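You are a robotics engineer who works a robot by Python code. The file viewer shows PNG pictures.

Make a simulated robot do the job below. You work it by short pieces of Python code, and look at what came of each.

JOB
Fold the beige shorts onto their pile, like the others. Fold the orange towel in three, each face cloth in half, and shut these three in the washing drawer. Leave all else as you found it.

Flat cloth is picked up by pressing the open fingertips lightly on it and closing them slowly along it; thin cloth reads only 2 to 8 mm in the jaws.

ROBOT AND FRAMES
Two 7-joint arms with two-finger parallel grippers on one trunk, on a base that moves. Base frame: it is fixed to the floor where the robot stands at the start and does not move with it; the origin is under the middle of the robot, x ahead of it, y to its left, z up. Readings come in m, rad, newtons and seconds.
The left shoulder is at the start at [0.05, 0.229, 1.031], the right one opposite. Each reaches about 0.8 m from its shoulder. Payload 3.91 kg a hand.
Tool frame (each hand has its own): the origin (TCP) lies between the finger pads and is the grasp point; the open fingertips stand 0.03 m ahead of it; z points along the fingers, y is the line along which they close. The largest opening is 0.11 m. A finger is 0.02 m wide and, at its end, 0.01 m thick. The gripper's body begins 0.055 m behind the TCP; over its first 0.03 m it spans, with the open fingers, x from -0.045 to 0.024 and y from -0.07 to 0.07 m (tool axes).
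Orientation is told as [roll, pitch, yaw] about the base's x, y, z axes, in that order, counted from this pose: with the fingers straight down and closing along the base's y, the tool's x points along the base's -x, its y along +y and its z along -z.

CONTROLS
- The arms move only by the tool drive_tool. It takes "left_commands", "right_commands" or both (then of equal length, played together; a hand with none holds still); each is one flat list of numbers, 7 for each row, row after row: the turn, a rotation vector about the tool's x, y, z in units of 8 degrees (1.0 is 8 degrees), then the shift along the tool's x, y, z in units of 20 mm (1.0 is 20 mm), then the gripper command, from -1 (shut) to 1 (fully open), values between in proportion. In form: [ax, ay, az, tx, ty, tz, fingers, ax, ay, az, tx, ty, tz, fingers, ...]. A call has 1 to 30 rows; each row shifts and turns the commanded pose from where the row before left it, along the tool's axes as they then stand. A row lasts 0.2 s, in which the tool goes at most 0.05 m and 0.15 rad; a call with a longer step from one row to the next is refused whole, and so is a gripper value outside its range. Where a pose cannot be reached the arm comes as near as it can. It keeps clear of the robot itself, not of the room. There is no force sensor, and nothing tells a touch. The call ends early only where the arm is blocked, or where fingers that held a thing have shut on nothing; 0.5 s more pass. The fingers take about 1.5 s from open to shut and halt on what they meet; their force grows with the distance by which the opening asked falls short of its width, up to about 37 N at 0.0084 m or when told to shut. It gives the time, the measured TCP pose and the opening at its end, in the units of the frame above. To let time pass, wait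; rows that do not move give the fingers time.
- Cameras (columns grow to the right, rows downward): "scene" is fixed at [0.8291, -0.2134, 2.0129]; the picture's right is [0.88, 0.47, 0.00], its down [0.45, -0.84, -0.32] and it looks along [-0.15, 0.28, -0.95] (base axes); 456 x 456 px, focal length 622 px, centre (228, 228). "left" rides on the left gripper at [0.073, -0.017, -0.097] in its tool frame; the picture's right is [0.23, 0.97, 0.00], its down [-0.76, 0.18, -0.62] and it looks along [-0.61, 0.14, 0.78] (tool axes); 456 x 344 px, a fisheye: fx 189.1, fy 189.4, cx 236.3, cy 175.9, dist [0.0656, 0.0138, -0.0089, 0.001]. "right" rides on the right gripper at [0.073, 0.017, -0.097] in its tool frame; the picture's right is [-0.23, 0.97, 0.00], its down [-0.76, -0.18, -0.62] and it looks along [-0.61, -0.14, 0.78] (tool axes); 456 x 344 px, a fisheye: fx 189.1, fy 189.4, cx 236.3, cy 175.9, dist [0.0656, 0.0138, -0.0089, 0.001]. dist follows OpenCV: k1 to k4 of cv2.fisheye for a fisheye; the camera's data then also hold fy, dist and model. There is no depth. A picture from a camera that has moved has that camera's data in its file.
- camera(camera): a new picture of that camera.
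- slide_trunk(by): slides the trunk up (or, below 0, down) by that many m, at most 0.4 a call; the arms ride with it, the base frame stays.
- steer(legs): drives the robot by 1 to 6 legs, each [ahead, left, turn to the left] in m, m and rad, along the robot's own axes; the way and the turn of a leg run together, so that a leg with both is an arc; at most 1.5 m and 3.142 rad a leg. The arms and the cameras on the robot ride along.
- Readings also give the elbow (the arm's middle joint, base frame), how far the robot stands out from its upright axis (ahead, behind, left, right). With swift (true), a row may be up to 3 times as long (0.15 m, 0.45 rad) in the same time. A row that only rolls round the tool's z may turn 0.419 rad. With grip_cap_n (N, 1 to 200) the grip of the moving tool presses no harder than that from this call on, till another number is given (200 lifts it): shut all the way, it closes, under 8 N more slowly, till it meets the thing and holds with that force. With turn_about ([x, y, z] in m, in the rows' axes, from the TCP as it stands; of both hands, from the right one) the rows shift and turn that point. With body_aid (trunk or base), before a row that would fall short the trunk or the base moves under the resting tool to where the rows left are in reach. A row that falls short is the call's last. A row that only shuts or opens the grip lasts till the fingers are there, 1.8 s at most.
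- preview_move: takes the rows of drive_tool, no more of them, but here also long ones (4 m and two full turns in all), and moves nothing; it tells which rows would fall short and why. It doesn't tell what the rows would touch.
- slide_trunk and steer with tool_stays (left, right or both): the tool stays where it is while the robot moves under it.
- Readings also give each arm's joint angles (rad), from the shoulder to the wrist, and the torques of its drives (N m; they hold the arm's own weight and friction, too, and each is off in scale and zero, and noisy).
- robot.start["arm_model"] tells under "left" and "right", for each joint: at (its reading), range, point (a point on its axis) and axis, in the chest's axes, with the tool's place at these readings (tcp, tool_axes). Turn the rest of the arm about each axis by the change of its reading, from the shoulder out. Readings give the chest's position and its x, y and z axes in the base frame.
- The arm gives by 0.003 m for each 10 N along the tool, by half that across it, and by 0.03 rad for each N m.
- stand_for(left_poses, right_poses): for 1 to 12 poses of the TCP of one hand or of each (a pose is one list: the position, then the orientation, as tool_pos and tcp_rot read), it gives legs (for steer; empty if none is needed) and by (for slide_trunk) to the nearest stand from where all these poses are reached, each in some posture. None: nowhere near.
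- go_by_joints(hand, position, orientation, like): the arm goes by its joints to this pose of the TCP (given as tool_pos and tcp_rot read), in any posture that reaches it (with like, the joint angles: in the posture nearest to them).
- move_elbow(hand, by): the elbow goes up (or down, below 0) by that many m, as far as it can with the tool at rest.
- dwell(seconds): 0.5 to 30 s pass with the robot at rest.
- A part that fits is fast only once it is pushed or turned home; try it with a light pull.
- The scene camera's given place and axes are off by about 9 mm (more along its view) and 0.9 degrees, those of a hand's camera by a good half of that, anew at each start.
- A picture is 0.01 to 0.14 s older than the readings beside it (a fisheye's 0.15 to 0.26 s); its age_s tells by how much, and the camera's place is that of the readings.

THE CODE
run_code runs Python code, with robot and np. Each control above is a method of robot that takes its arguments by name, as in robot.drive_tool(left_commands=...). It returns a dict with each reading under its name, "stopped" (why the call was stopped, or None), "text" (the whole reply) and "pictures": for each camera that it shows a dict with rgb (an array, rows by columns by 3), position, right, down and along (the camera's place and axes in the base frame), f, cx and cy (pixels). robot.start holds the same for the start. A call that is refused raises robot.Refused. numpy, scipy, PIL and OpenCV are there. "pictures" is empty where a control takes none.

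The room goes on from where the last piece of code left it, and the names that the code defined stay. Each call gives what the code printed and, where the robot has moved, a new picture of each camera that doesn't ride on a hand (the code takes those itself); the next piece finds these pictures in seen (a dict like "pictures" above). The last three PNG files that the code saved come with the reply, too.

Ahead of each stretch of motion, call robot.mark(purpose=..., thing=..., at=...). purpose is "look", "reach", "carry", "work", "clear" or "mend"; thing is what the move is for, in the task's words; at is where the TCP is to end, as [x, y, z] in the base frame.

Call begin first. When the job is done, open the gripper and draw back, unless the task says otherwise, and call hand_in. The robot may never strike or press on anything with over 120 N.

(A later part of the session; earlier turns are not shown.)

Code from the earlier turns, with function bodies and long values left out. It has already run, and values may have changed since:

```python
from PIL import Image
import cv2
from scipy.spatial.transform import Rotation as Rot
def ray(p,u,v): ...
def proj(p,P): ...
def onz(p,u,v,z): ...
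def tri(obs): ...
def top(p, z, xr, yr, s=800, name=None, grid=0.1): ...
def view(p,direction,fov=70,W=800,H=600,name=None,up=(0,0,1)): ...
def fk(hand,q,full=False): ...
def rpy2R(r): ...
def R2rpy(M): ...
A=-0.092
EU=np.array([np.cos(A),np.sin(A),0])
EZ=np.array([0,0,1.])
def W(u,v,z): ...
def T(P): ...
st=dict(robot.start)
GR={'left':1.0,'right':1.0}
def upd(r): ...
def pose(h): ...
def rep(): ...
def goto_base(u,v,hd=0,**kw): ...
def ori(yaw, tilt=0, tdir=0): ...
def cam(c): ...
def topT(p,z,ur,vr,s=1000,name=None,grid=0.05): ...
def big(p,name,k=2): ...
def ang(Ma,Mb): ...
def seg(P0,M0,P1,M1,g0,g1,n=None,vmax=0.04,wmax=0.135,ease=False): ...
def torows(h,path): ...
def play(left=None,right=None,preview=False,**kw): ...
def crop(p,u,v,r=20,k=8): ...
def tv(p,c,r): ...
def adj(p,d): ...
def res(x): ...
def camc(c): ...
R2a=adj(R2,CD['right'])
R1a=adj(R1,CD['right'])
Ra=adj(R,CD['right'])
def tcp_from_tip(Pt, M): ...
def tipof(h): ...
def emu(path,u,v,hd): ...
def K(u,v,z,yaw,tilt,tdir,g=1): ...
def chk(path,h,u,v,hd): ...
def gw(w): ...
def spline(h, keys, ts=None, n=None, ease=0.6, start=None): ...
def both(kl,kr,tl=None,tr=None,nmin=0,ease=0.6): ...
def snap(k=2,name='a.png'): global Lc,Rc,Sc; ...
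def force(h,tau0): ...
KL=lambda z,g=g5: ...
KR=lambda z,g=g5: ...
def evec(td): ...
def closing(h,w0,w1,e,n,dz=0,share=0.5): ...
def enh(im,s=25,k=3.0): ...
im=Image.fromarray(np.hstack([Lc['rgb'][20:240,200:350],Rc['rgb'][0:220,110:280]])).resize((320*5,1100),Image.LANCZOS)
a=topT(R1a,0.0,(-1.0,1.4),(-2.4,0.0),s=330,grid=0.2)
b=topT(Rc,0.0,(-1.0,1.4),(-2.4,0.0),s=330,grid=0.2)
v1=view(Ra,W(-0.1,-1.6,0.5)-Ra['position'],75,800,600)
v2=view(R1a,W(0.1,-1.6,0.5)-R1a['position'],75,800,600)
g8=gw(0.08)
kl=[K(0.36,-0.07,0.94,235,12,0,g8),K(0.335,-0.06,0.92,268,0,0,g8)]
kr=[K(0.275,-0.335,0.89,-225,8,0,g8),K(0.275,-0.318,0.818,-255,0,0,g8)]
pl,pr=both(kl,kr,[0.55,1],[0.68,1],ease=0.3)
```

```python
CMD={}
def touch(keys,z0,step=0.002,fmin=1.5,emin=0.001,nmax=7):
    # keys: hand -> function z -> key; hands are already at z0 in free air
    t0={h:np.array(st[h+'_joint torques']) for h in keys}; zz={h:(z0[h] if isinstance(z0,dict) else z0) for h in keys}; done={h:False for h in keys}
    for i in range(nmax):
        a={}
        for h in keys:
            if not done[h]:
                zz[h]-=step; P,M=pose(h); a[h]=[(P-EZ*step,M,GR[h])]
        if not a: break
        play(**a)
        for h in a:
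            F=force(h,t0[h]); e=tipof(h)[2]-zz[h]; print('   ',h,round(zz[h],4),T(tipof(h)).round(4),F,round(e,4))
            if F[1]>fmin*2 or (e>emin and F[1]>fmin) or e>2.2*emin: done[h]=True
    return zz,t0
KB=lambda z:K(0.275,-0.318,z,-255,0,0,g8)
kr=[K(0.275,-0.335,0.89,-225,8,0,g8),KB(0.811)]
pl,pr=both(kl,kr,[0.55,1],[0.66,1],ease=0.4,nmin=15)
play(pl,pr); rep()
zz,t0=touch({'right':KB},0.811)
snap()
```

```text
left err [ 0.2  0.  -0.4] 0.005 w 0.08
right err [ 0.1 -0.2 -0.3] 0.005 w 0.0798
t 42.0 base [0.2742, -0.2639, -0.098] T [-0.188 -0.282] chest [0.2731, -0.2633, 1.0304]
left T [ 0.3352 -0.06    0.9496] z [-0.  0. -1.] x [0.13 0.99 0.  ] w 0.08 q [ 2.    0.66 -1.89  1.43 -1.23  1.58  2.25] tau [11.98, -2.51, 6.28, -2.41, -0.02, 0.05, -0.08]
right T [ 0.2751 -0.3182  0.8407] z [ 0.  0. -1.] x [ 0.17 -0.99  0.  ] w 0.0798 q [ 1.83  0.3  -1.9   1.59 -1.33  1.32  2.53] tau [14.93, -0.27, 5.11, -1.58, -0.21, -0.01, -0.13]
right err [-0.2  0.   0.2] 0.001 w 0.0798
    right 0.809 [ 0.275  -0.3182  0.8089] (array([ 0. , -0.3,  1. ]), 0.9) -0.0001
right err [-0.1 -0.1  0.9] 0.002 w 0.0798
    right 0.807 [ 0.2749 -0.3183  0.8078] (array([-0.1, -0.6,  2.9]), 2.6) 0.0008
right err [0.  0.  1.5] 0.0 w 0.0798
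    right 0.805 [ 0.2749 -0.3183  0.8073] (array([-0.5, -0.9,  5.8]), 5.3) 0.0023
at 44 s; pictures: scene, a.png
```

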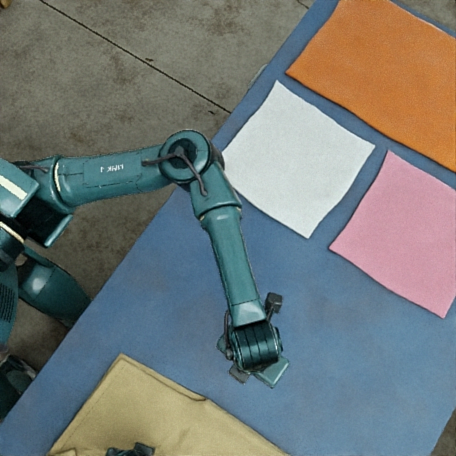

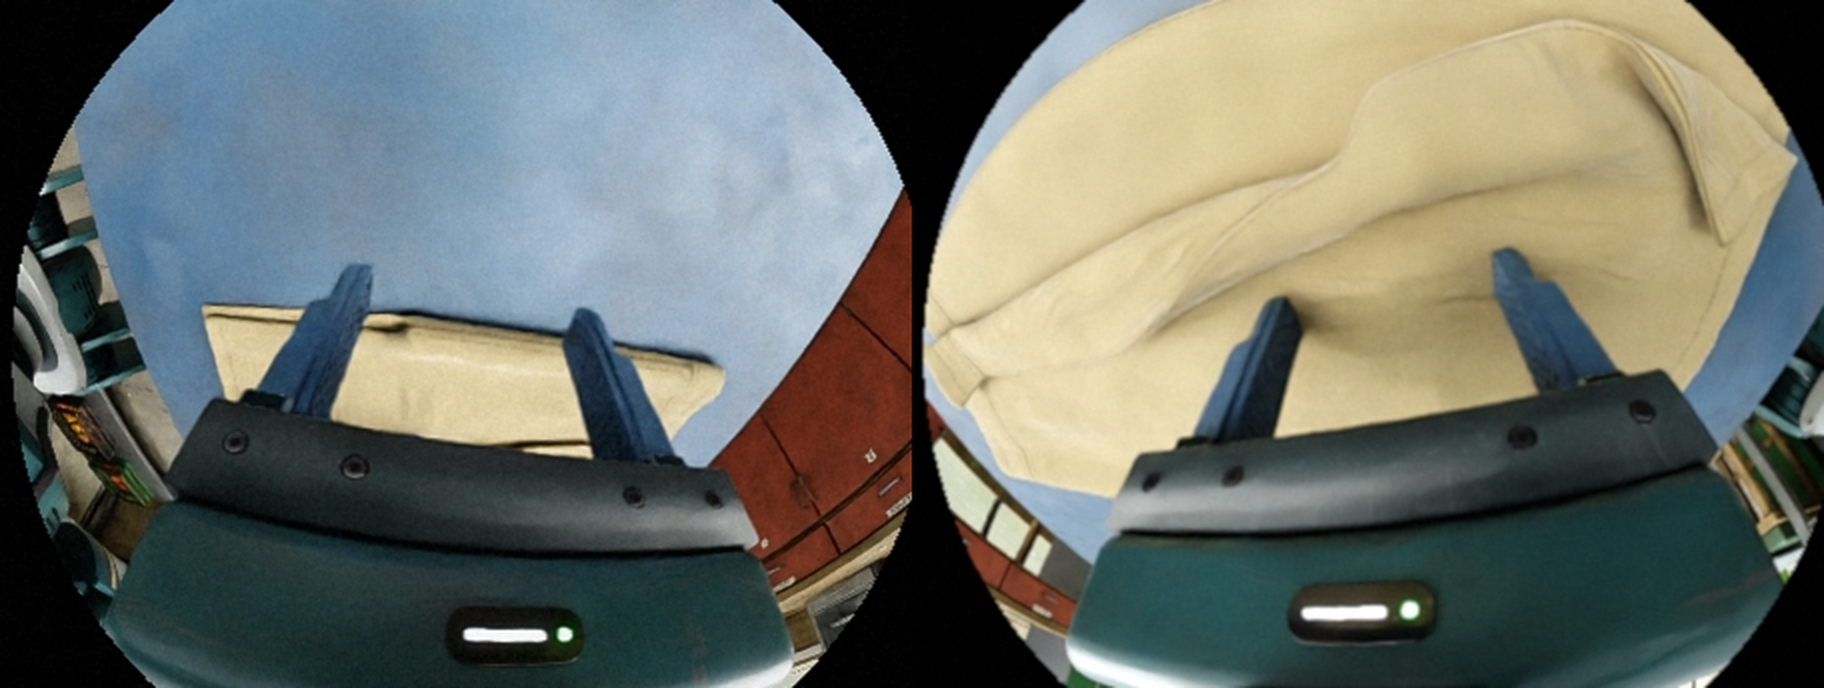

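```python
OFF={'left':np.zeros(3),'right':np.zeros(3)}
def torows(h,path):
    P,M=pose(h); P=P+OFF[h]; rows=[]
    for P1,M1,g in path:
        rv=Rot.from_matrix(M.T@M1).as_rotvec(); t=M.T@(P1-P)
        rows+= list(rv/np.radians(8))+list(t/0.02)+[float(np.clip(g,-1,1))]; P,M=P1,M1
    return [float(x) for x in rows]
OFF['right']=np.array([0,0,-0.0023])
dB=np.array([0.26,-0.966])
KS=lambda s,z=0.8115:K(0.275+dB[0]*s,-0.318+dB[1]*s,z,-255,0,0,g8)
robot.mark(purpose='mend',thing='beige shorts: brush the turned-back edge flat',at=KS(0.125)[0].tolist())
play(right=[KS(0.0)]+[KS(s) for s in np.linspace(0.01,0.07,6)]); OFF['right']*=0
print(T(tipof('right')),force('right',t0['right'])); snap()
```

```text
right err [ 0.6 -0.4 -0.1] 0.004 w 0.0798
[ 0.29371047 -0.3859582   0.81139998] (array([0.4, 0.3, 0.9]), 1.2)
at 46 s; pictures: scene, a.png
```

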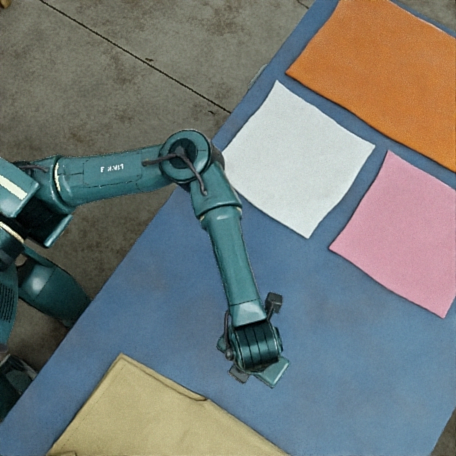

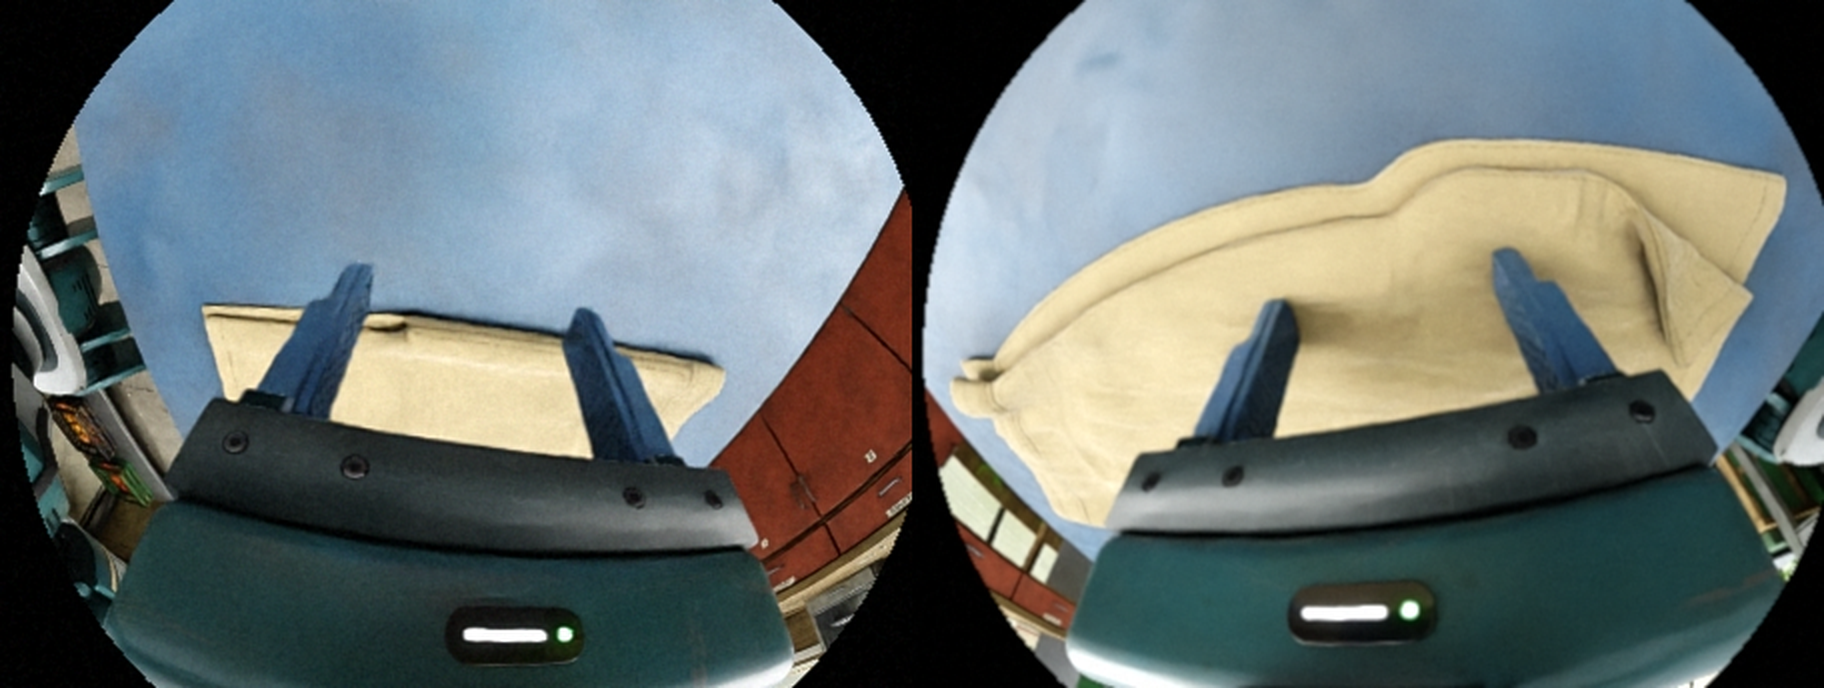

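```python
b=topT(Rc,0.806,(0.07,0.63),(-0.5,-0.25),s=2200,grid=0.02)
Image.fromarray(enh(b,25,1.6)).save('a.png')
Image.fromarray(Rc['rgb'][60:220,300:450]).resize((900,960),Image.LANCZOS).save('b.png')
Image.fromarray(Rc['rgb'][130:260,0:130]).resize((910,910),Image.LANCZOS).save('c.png')
```

```text
at 46 s; pictures: a.png, b.png, c.png
```

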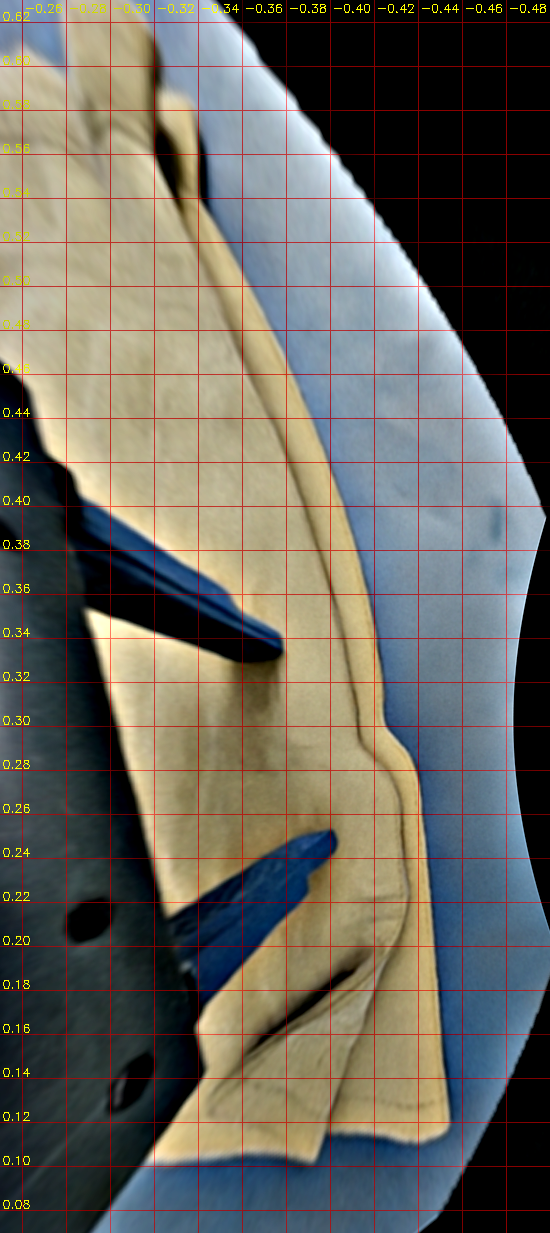

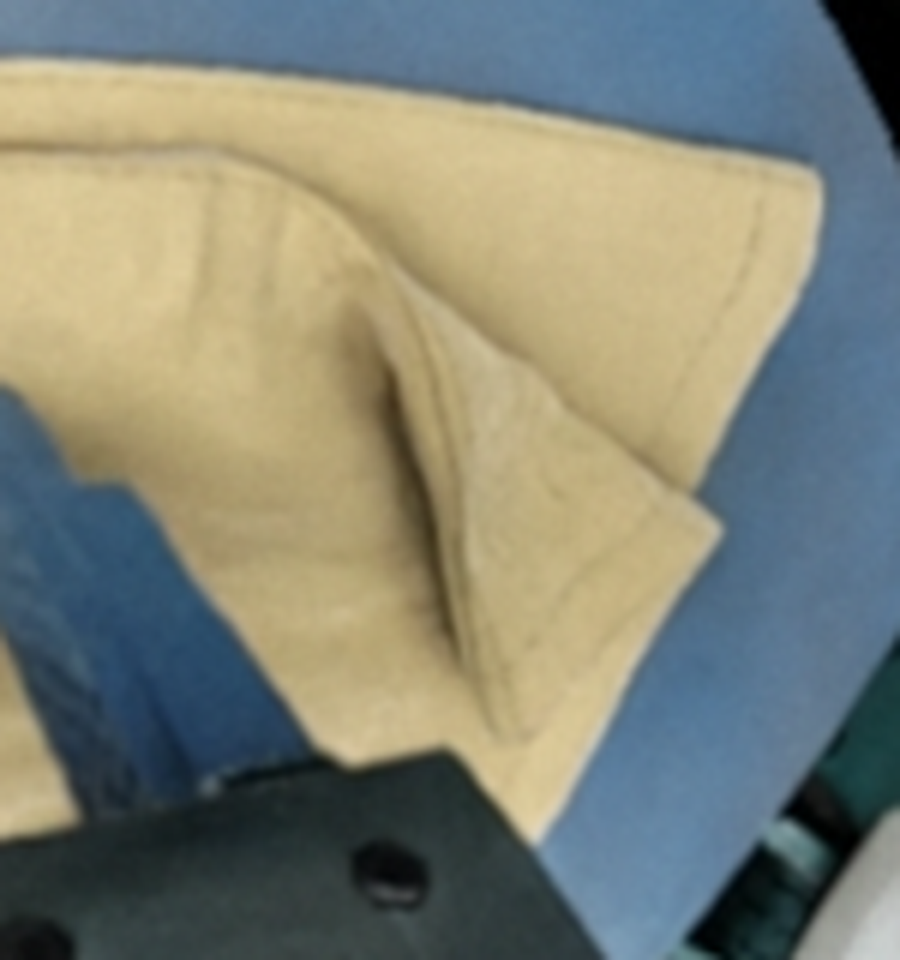

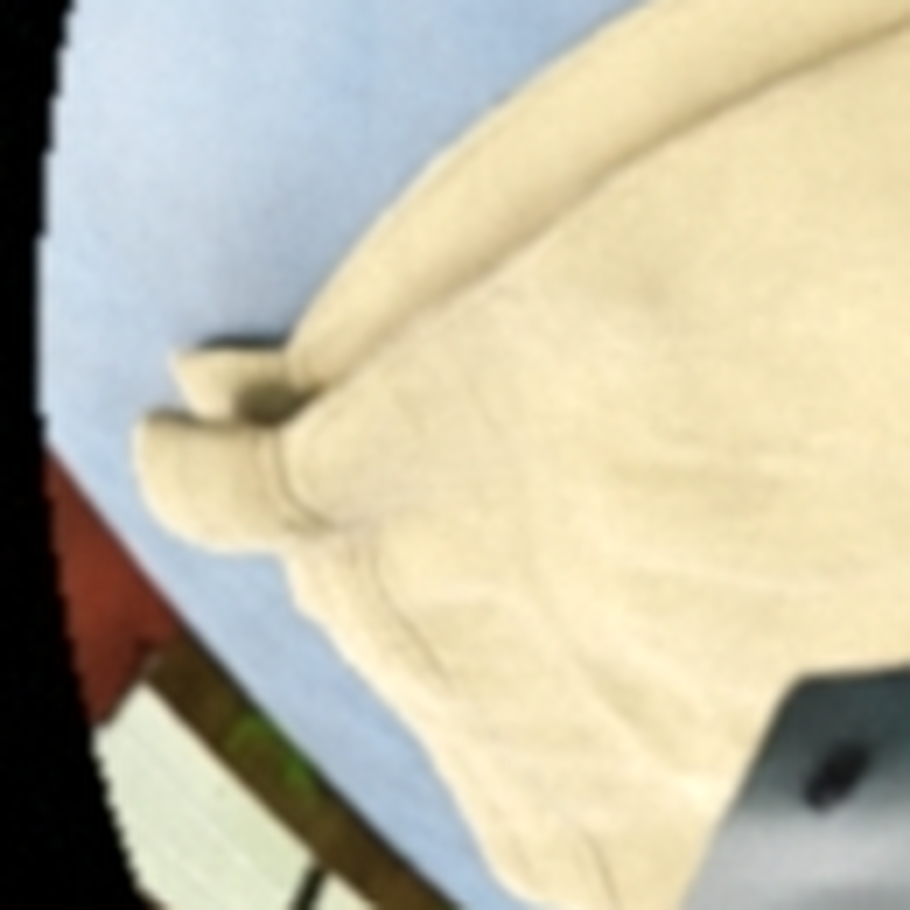

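```python
KN=lambda u,v,z:K(u+0.0435,v+0.0117,z,-255,0,0,g8)
robot.mark(purpose='mend',thing='beige shorts: dog-ear at the hem',at=KN(0.128,-0.455,0.8115)[0].tolist())
p1=spline('right',[KN(0.21,-0.355,0.826),KN(0.16,-0.33,0.8135),KN(0.155,-0.338,0.8115)],[0.45,0.85,1],n=6)
p2=[KN(0.155-0.027*s,-0.338-0.112*s,0.8115) for s in np.arange(1,9)/8]
play(right=p1+p2); snap()
b=topT(Rc,0.806,(0.07,0.40),(-0.5,-0.3),s=2200,grid=0.02)
Image.fromarray(enh(b,25,1.6)).save('b.png')
topT(R2a,0.82,(0.25,0.65),(-0.86,-0.48),s=2000,name='c.png',grid=0.02);
```

```text
right err [-0.4 -0.1  0.7] 0.004 w 0.0798
at 49 s; pictures: scene, a.png, b.png, c.png
```

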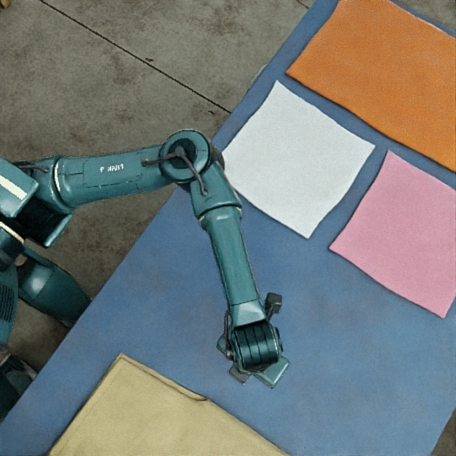

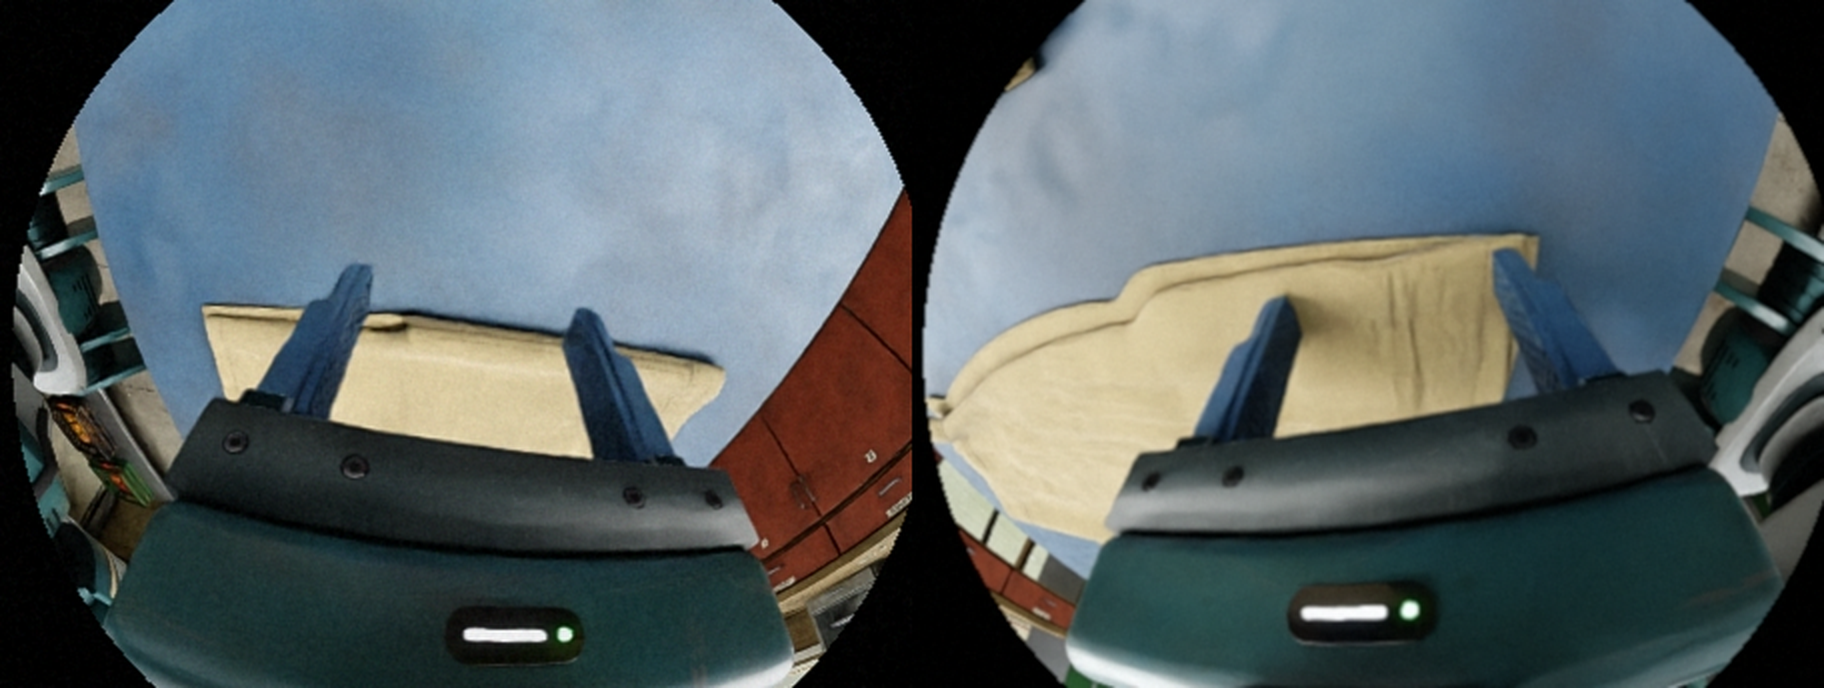

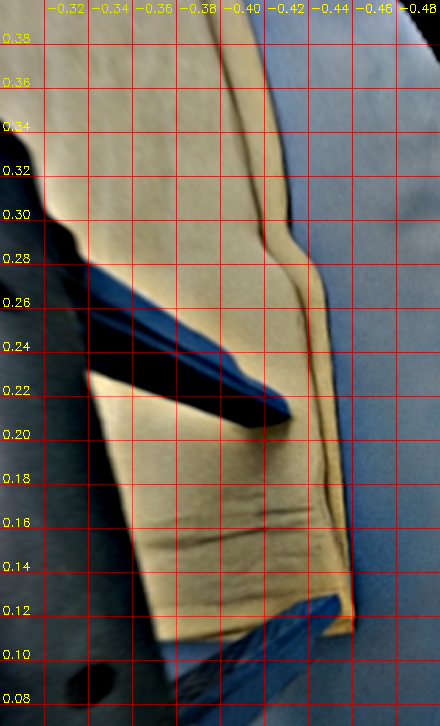

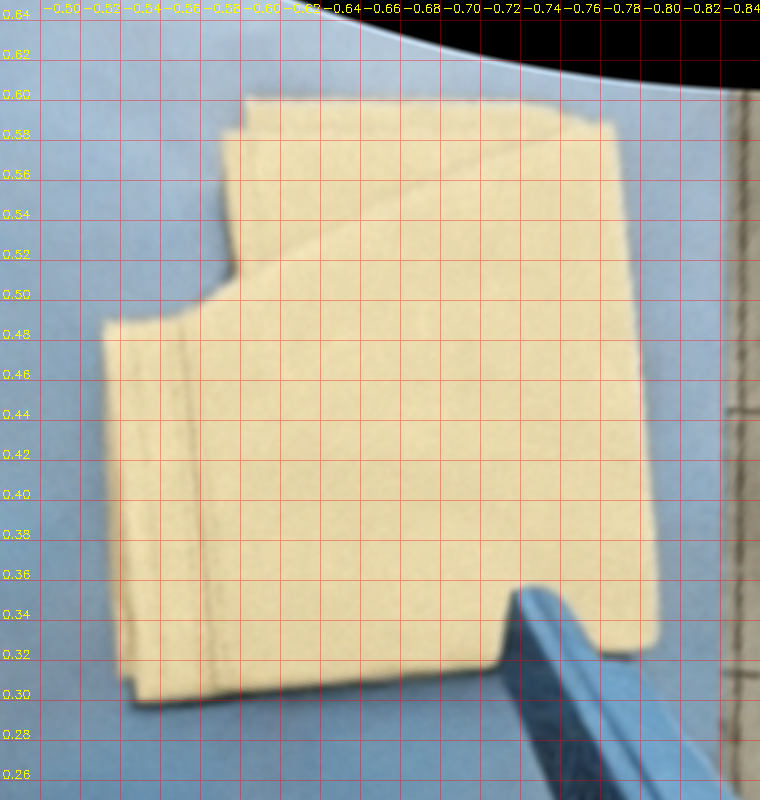

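```python
g7=gw(0.072)
KL=lambda z:K(0.325,-0.178,z,270,0,0,g7)
KR=lambda z:K(0.325,-0.383,z,-270,0,0,g7)
robot.mark(purpose='reach',thing='beige shorts: cross-fold line',at=KR(0.806)[0].tolist())
kl=[K(0.326,-0.168,0.85,270,0,0,g7),KL(0.809)]
kr=[K(0.19,-0.435,0.845,-257,0,0,g8),K(0.318,-0.385,0.84,-269,0,0,g7),KR(0.809)]
pl,pr=both(kl,kr,[0.7,1],[0.25,0.75,1],nmin=11,ease=0.5)
play(pl,pr)
zz,t0=touch({'left':KL,'right':KR},0.809,step=0.0025,fmin=3.0)
snap()
```

```text
left err [ 0.3  0.  -0.5] 0.005 w 0.0724
right err [ 1.1  1.2 -0.1] 0.004 w 0.0699
left err [-0.1  0.1  0.9] 0.0 w 0.0724
right err [-0.5  0.1  1.2] 0.002 w 0.0699
    left 0.8065 [ 0.3253 -0.1779  0.8069] (array([ 0.1, -0.1,  0.4]), 0.4) 0.0004
    right 0.8065 [ 0.3255 -0.3816  0.8076] (array([-0.5,  0.1,  1.3]), 1.1) 0.0011
left err [-0.5 -0.1  0.3] 0.001 w 0.0724
right err [0.4 0.2 1.8] 0.002 w 0.0726
    left 0.804 [ 0.3249 -0.178   0.8047] (array([ 0.4, -0.1,  1.4]), 1.6) 0.0007
    right 0.804 [ 0.3259 -0.3814  0.8069] (array([ 0.1, -0.5,  4.8]), 4.7) 0.0029
left err [ 0.3 -0.3  1.2] 0.003 w 0.0724
    left 0.8015 [ 0.3253 -0.1783  0.8034] (array([0.3, 0.3, 4.1]), 4.2) 0.0019
at 54 s; pictures: scene, a.png
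```

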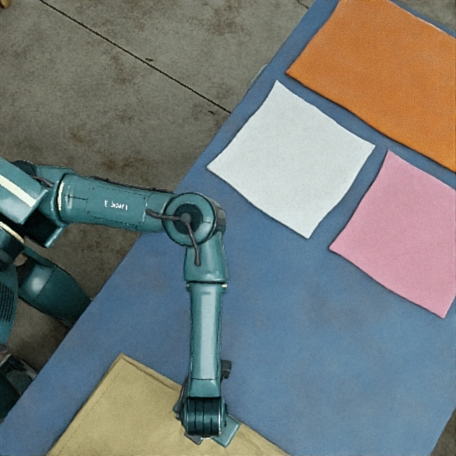

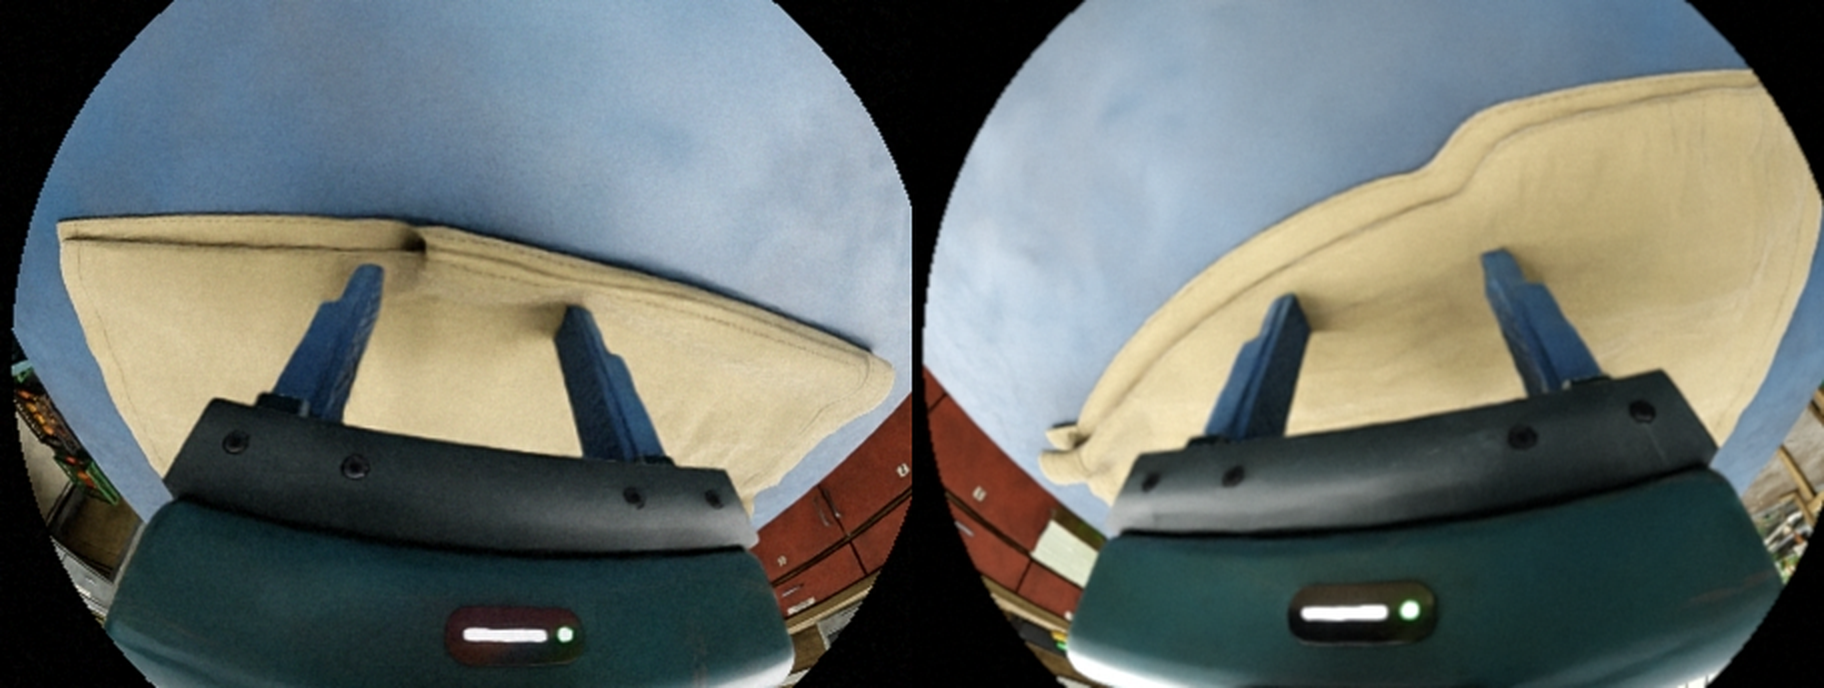

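```python
robot.mark(purpose='work',thing='beige shorts: pinch the cross fold',at=pose('right')[0].tolist())
play(closing('left',0.072,0.04,EU,7,dz=-0.0015,share=0),closing('right',0.072,0.04,EU,7,dz=-0.001,share=0))
for h in GR: print(h,T(tipof(h)).round(4),force(h,t0[h]))
snap()
```

```text
left err [-0.3 -0.5  0.3] 0.003 w 0.0403
right err [-0.1  0.1  0.8] 0.003 w 0.0397
left [ 0.3251 -0.1788  0.8022] (array([ 0.5, -0.2,  4.9]), 5.2)
right [ 0.3257 -0.3813  0.8068] (array([-0.9,  1.1,  7.3]), 7.0)
at 57 s; pictures: scene, a.png
```

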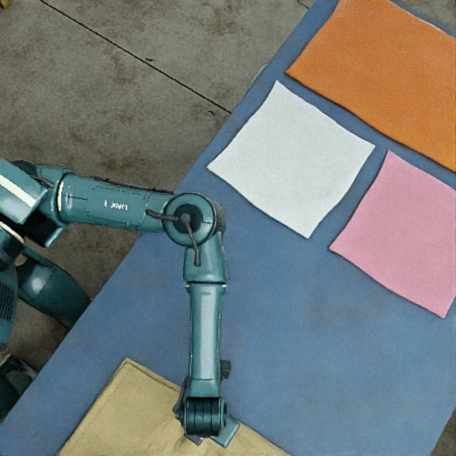

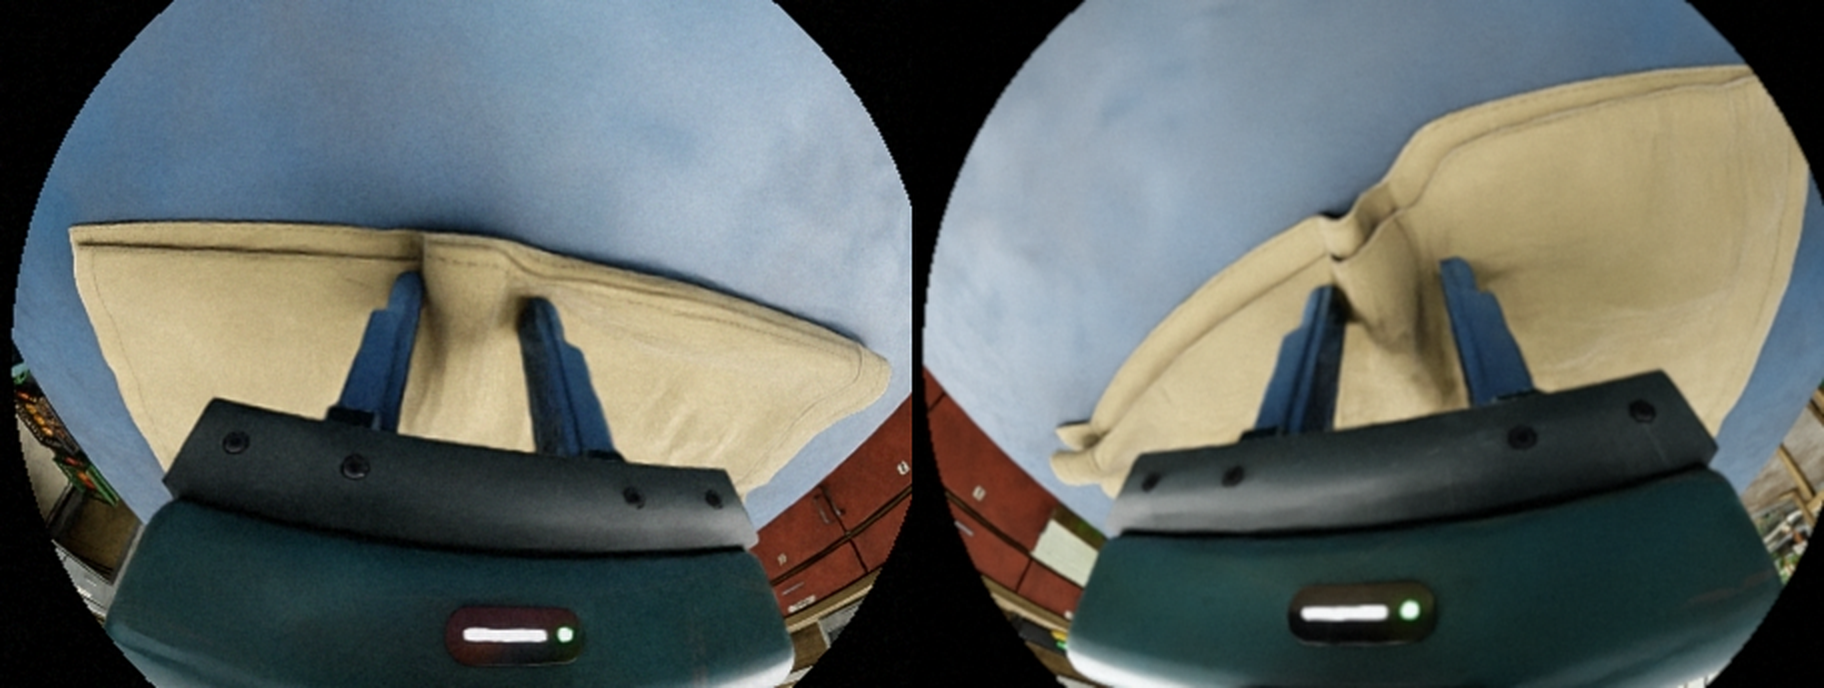

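```python
pl=closing('left',0.04,0.0,EU,7,share=0); pr=closing('right',0.04,0.0,EU,7,share=0)
play(pl+[pl[-1]],pr+[pr[-1]])
snap(name='b.png')
ok=min(st['left_grip_width'],st['right_grip_width'])>0.006
if ok:
    OFF['left']=np.array([0,0,-0.0023]); OFF['right']=np.array([0,0,-0.0038])
    kl=[K(0.325,-0.178,0.90,270,0,0,-1),K(0.335,-0.178,1.09,270,0,0,-1)]; kr=[K(0.325,-0.382,0.903,-270,0,0,-1),K(0.335,-0.382,1.093,-270,0,0,-1)]
    robot.mark(purpose='carry',thing='beige shorts',at=kr[-1][0].tolist())
    pl,pr=both(kl,kr,[0.35,1],[0.35,1],nmin=16,ease=0.8)
    play(pl,pr); OFF['left']*=0; OFF['right']*=0; rep(); snap(); big(Sc,'c.png')
```

```text
left err [-0.2 -0.5  0.9] 0.009 w 0.0074
right err [0.6 0.1 0.4] 0.004 w 0.0099
left err [-0.5  0.4 -1.2] 0.005 w 0.0072
right err [-0.4  1.2 -1.4] 0.008 w 0.0095
t 63.4 base [0.2742, -0.2638, -0.096] T [-0.188 -0.282] chest [0.2733, -0.2634, 1.0319]
left T [ 0.3344 -0.1776  1.1188] z [-0. -0. -1.] x [ 0.09  1.   -0.  ] w 0.0072 q [ 2.18  0.24 -1.74  0.94 -1.07  1.9   2.31] tau [13.33, 1.43, 4.34, -2.91, -0.52, 0.42, -0.07]
right T [ 0.3345 -0.3809  1.1216] z [-0.  0. -1.] x [-0.09 -1.    0.  ] w 0.0095 q [ 2.19  0.2  -1.76  0.91 -1.04  1.9   2.29] tau [15.6, 1.74, 2.39, -3.44, -0.67, 0.5, -0.06]
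at 65 s; pictures: scene, b.png, a.png, c.png
```

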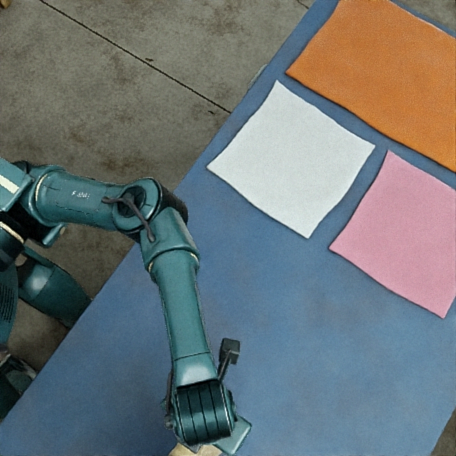

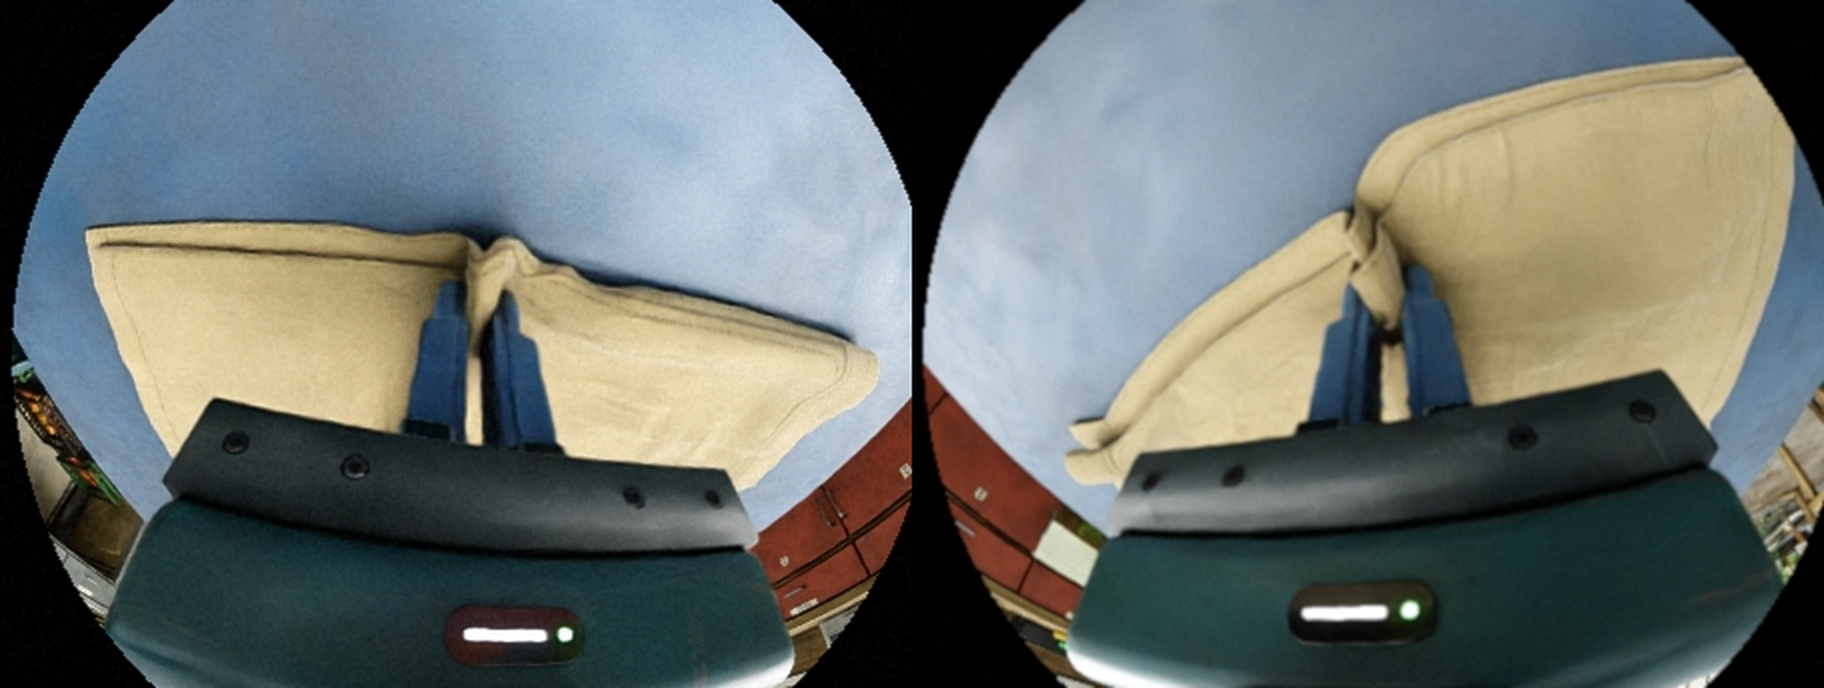

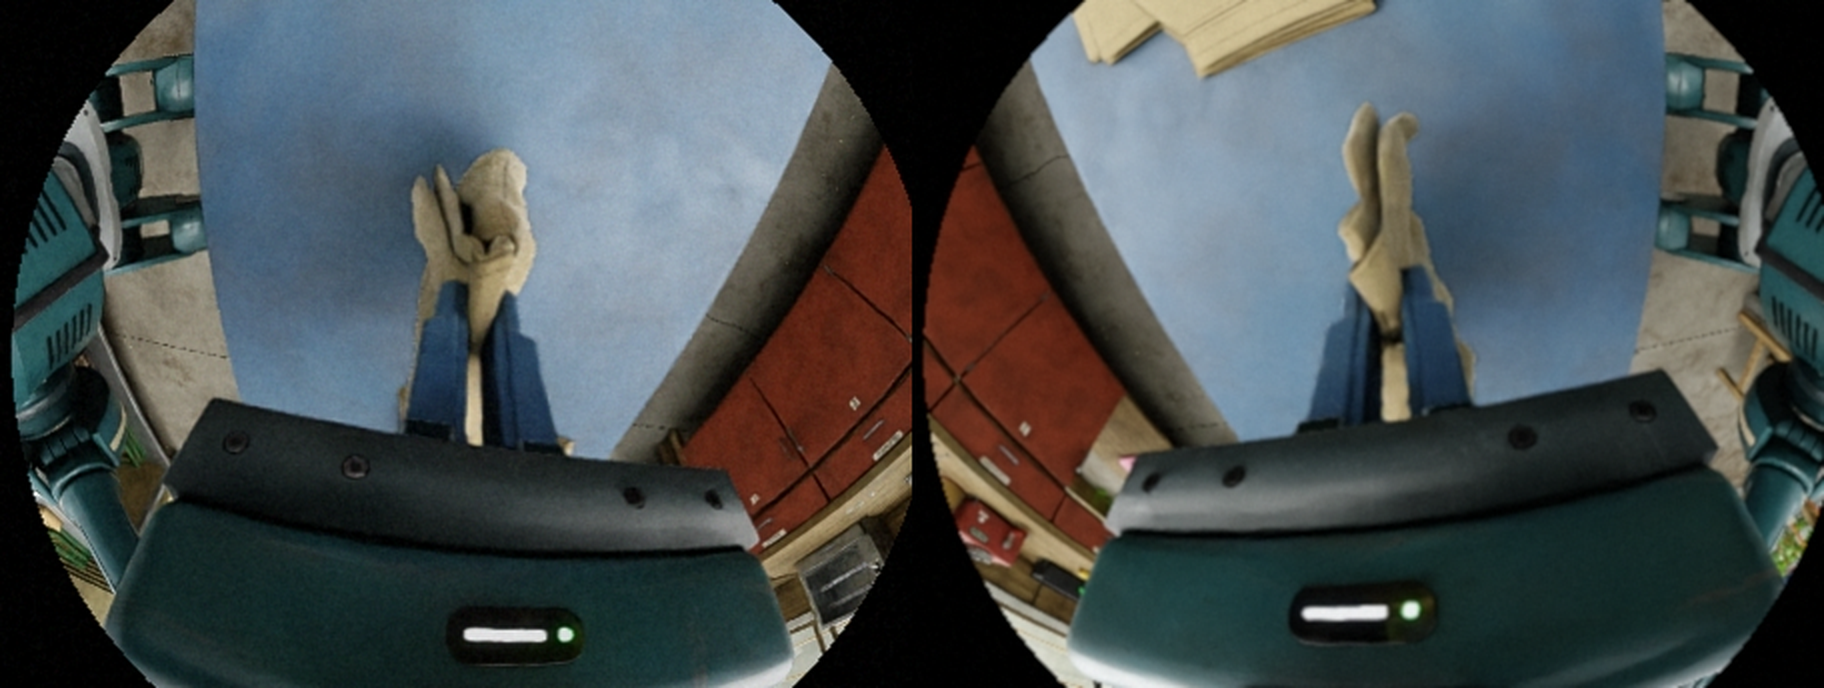

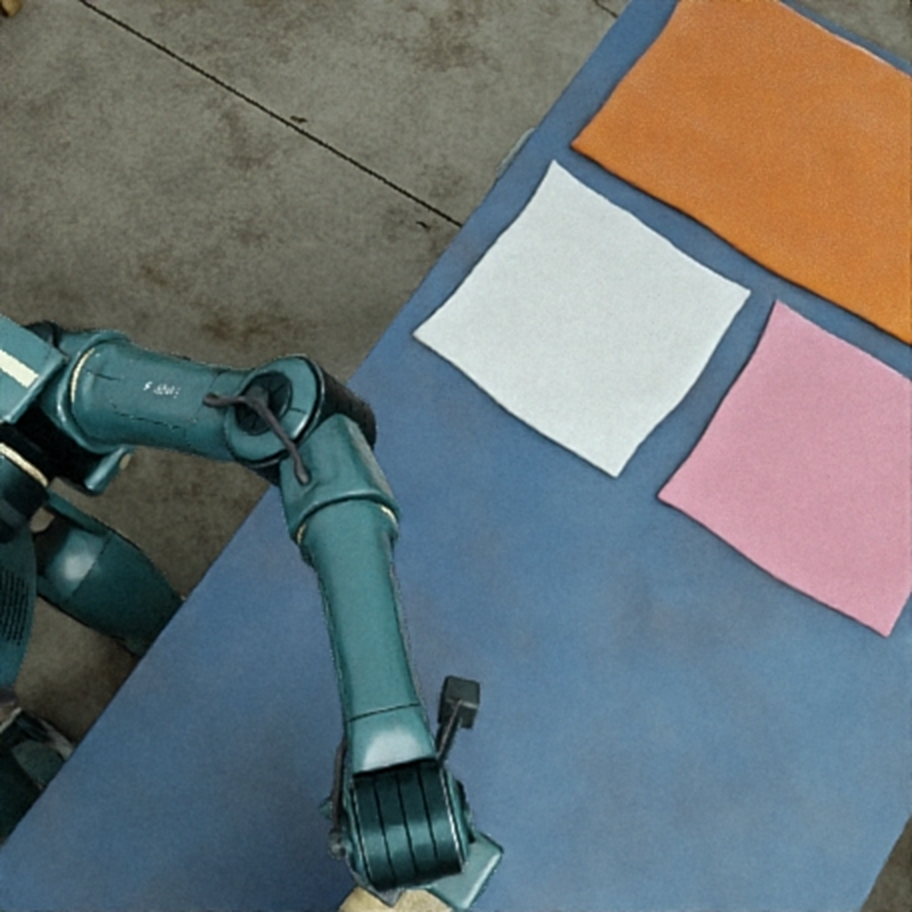

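```python
PO=np.array([0.326,-0.810]); PA=np.radians(4)
def PF(a,b): return PO+a*np.array([np.cos(PA),np.sin(PA)])+b*np.array([-np.sin(PA),np.cos(PA)])
def KP(h,a,b,z,tilt,g=-1):
    d=90+np.degrees(PA); return K(*PF(a,b),z,(270 if h=='left' else -270)+d,tilt,d,g)
bs=PF(0.137,-0.42); print(bs)
for tl in (40,45):
    ks=[(0.22,1.09,20),(0.265,1.06,30),(0.15,0.95,tl-3),(0.035,0.84,tl),(-0.03,0.85,tl),(-0.03,0.95,30)]
    l=emu([KP('left',0.035,b,z,t) for b,z,t in ks],*bs,np.pi/2+PA); r_=emu([KP('right',0.239,b,z,t) for b,z,t in ks],*bs,np.pi/2+PA)
    play(l,r_,preview=True)
def legs_to(pts):
    x,y,th=st['robot x, y, heading']; out=[]
    for u,v,hd in pts:
        P=W(u,v,0); d=P[:2]-[x,y]; dt=A+np.radians(hd)-th; a=-(th+dt/2); k=1 if abs(dt)<1e-6 else (dt/2)/np.sin(dt/2)
        out.append([float(k*(np.cos(a)*d[0]-np.sin(a)*d[1])),float(k*(np.sin(a)*d[0]+np.cos(a)*d[1])),float(dt)]); x,y,th=P[0],P[1],th+dt
    return out
lg=legs_to([(-0.39,-0.80,10),(0.05,-1.23,85),(bs[0],bs[1],94)]); print(lg)
```

```text
[ 0.49196399 -1.21942026]
left hand would fall short: row 6 (row 6: joint 4, 6, 7 at its end (1 is at the shoulder); short by 0.102 m and 0.175 rad; another posture of the arm reaches the last pose; with body_aid the robot looks for a place from which the rows are in reach)
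right hand would fall short: row 6 (row 6: joint 4, 6, 7 at its end (1 is at the shoulder); short by 0.104 m and 0.175 rad; another posture of the arm reaches the last pose; with body_aid the robot looks for a place from which the rows are in reach)
left hand would fall short: row 6 (row 6: joint 4, 6, 7 at its end (1 is at the shoulder); short by 0.101 m and 0.244 rad; another posture of the arm reaches the last pose; with body_aid the robot looks for a place from which the rows are in reach)
right hand would fall short: row 5, 6 (row 5: joint 4, 6, 7 at its end (1 is at the shoulder); short by 0.003 m and 0.0 rad; another posture of the arm reaches the last pose; with body_aid the robot looks for a place from which the rows are in reach)
[[-0.24602140573792883, -0.4993159369032203, 0.17853292519943295], [-0.021254876577364648, -0.6611044938828844, 1.3089969389957472], [0.014450999688309077, -0.4423094317112984, 0.15707963267948966]]
at 67 s; pictures: scene
```

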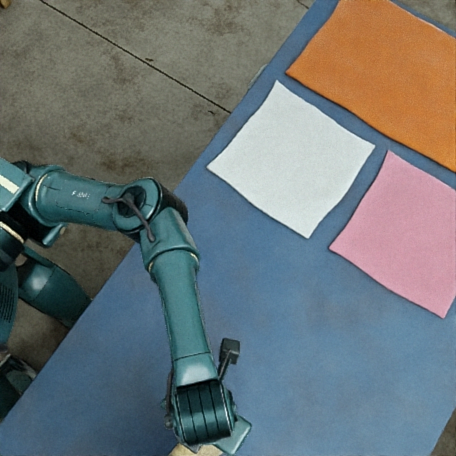

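```python
bs=PF(0.137,-0.465); print(bs)
for tl in (40,45):
    ks=[(0.22,1.09,25),(0.27,1.06,35),(0.15,0.95,tl-2),(0.035,0.84,tl),(-0.02,0.85,tl),(0.0,0.90,tl-10),(0.03,0.98,15)]
    l=emu([KP('left',0.035,b,z,t) for b,z,t in ks],*bs,np.pi/2+PA); r_=emu([KP('right',0.239,b,z,t) for b,z,t in ks],*bs,np.pi/2+PA)
    play(l,r_,preview=True)
```

```text
[ 0.49510304 -1.26431065]
left hand would fall short: row 1 (row 1: joint 4 at its end (1 is at the shoulder); short by 0.011 m and 0.035 rad; another posture of the arm reaches the last pose; with body_aid the robot looks for a place from which the rows are in reach)
right hand would fall short: row 1 (row 1: joint 4 at its end (1 is at the shoulder); short by 0.007 m and 0.017 rad; another posture of the arm reaches the last pose; with body_aid the robot looks for a place from which the rows are in reach)
left hand would fall short: row 1 (row 1: joint 4 at its end (1 is at the shoulder); short by 0.011 m and 0.035 rad; another posture of the arm reaches the last pose; with body_aid the robot looks for a place from which the rows are in reach)
right hand would fall short: row 1 (row 1: joint 4 at its end (1 is at the shoulder); short by 0.007 m and 0.017 rad; another posture of the arm reaches the last pose; with body_aid the robot looks for a place from which the rows are in reach)
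at 67 s; pictures: scene
```

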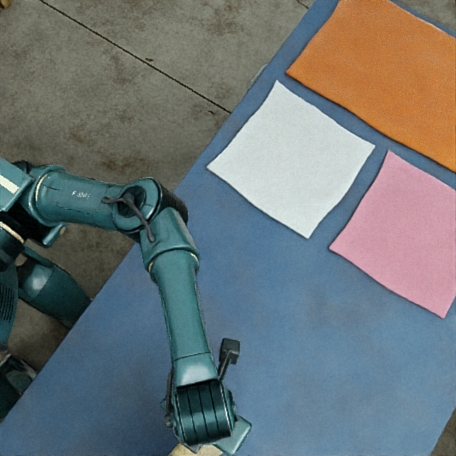

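```python
bs=PF(0.137,-0.455); tl=43
ks=[(0.20,1.09,35),(0.275,1.07,42),(0.15,0.95,tl),(0.035,0.84,tl),(-0.02,0.85,tl),(0.0,0.90,tl-10),(0.03,0.98,15)]
l=emu([KP('left',0.035,b,z,t) for b,z,t in ks],*bs,np.pi/2+PA); r_=emu([KP('right',0.239,b,z,t) for b,z,t in ks],*bs,np.pi/2+PA)
r=play(l,r_,preview=True)
if 'every row' in r['text']:
    robot.mark(purpose='carry',thing='beige shorts to their pile',at=W(*PF(0.239,0.07),1.12).tolist())
    upd(robot.steer(legs=legs_to([(-0.39,-0.80,10),(0.05,-1.24,85),(bs[0],bs[1],94)]))); rep(); snap()
    a=topT(Lc,0.82,(0.2,0.7),(-0.95,-0.45),s=1500); b=topT(Rc,0.82,(0.2,0.7),(-0.95,-0.45),s=1500)
    Image.fromarray(np.hstack([a,b])).save('b.png')
```

```text
every row is in reach
t 81.4 base [0.8543, -1.3009, 1.535] T [ 0.485 -1.262] chest [0.8585, -1.3016, 1.0319]
left T [ 0.3538 -0.7455  1.1185] z [ 0. -0. -1.] x [-1.    0.03 -0.  ] w 0.0067 q [ 2.18  0.23 -1.74  0.94 -1.07  1.9   2.31] tau [13.05, 0.8, 4.74, -3.19, -0.34, 0.29, -0.02]
right T [ 0.5578 -0.7334  1.1215] z [-0. -0. -1.] x [ 1.   -0.03 -0.  ] w 0.008 q [ 2.19  0.21 -1.76  0.91 -1.05  1.9   2.3 ] tau [15.47, 1.27, 3.04, -3.37, -0.36, 0.27, -0.19]
at 82 s; pictures: scene, a.png, b.png
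```

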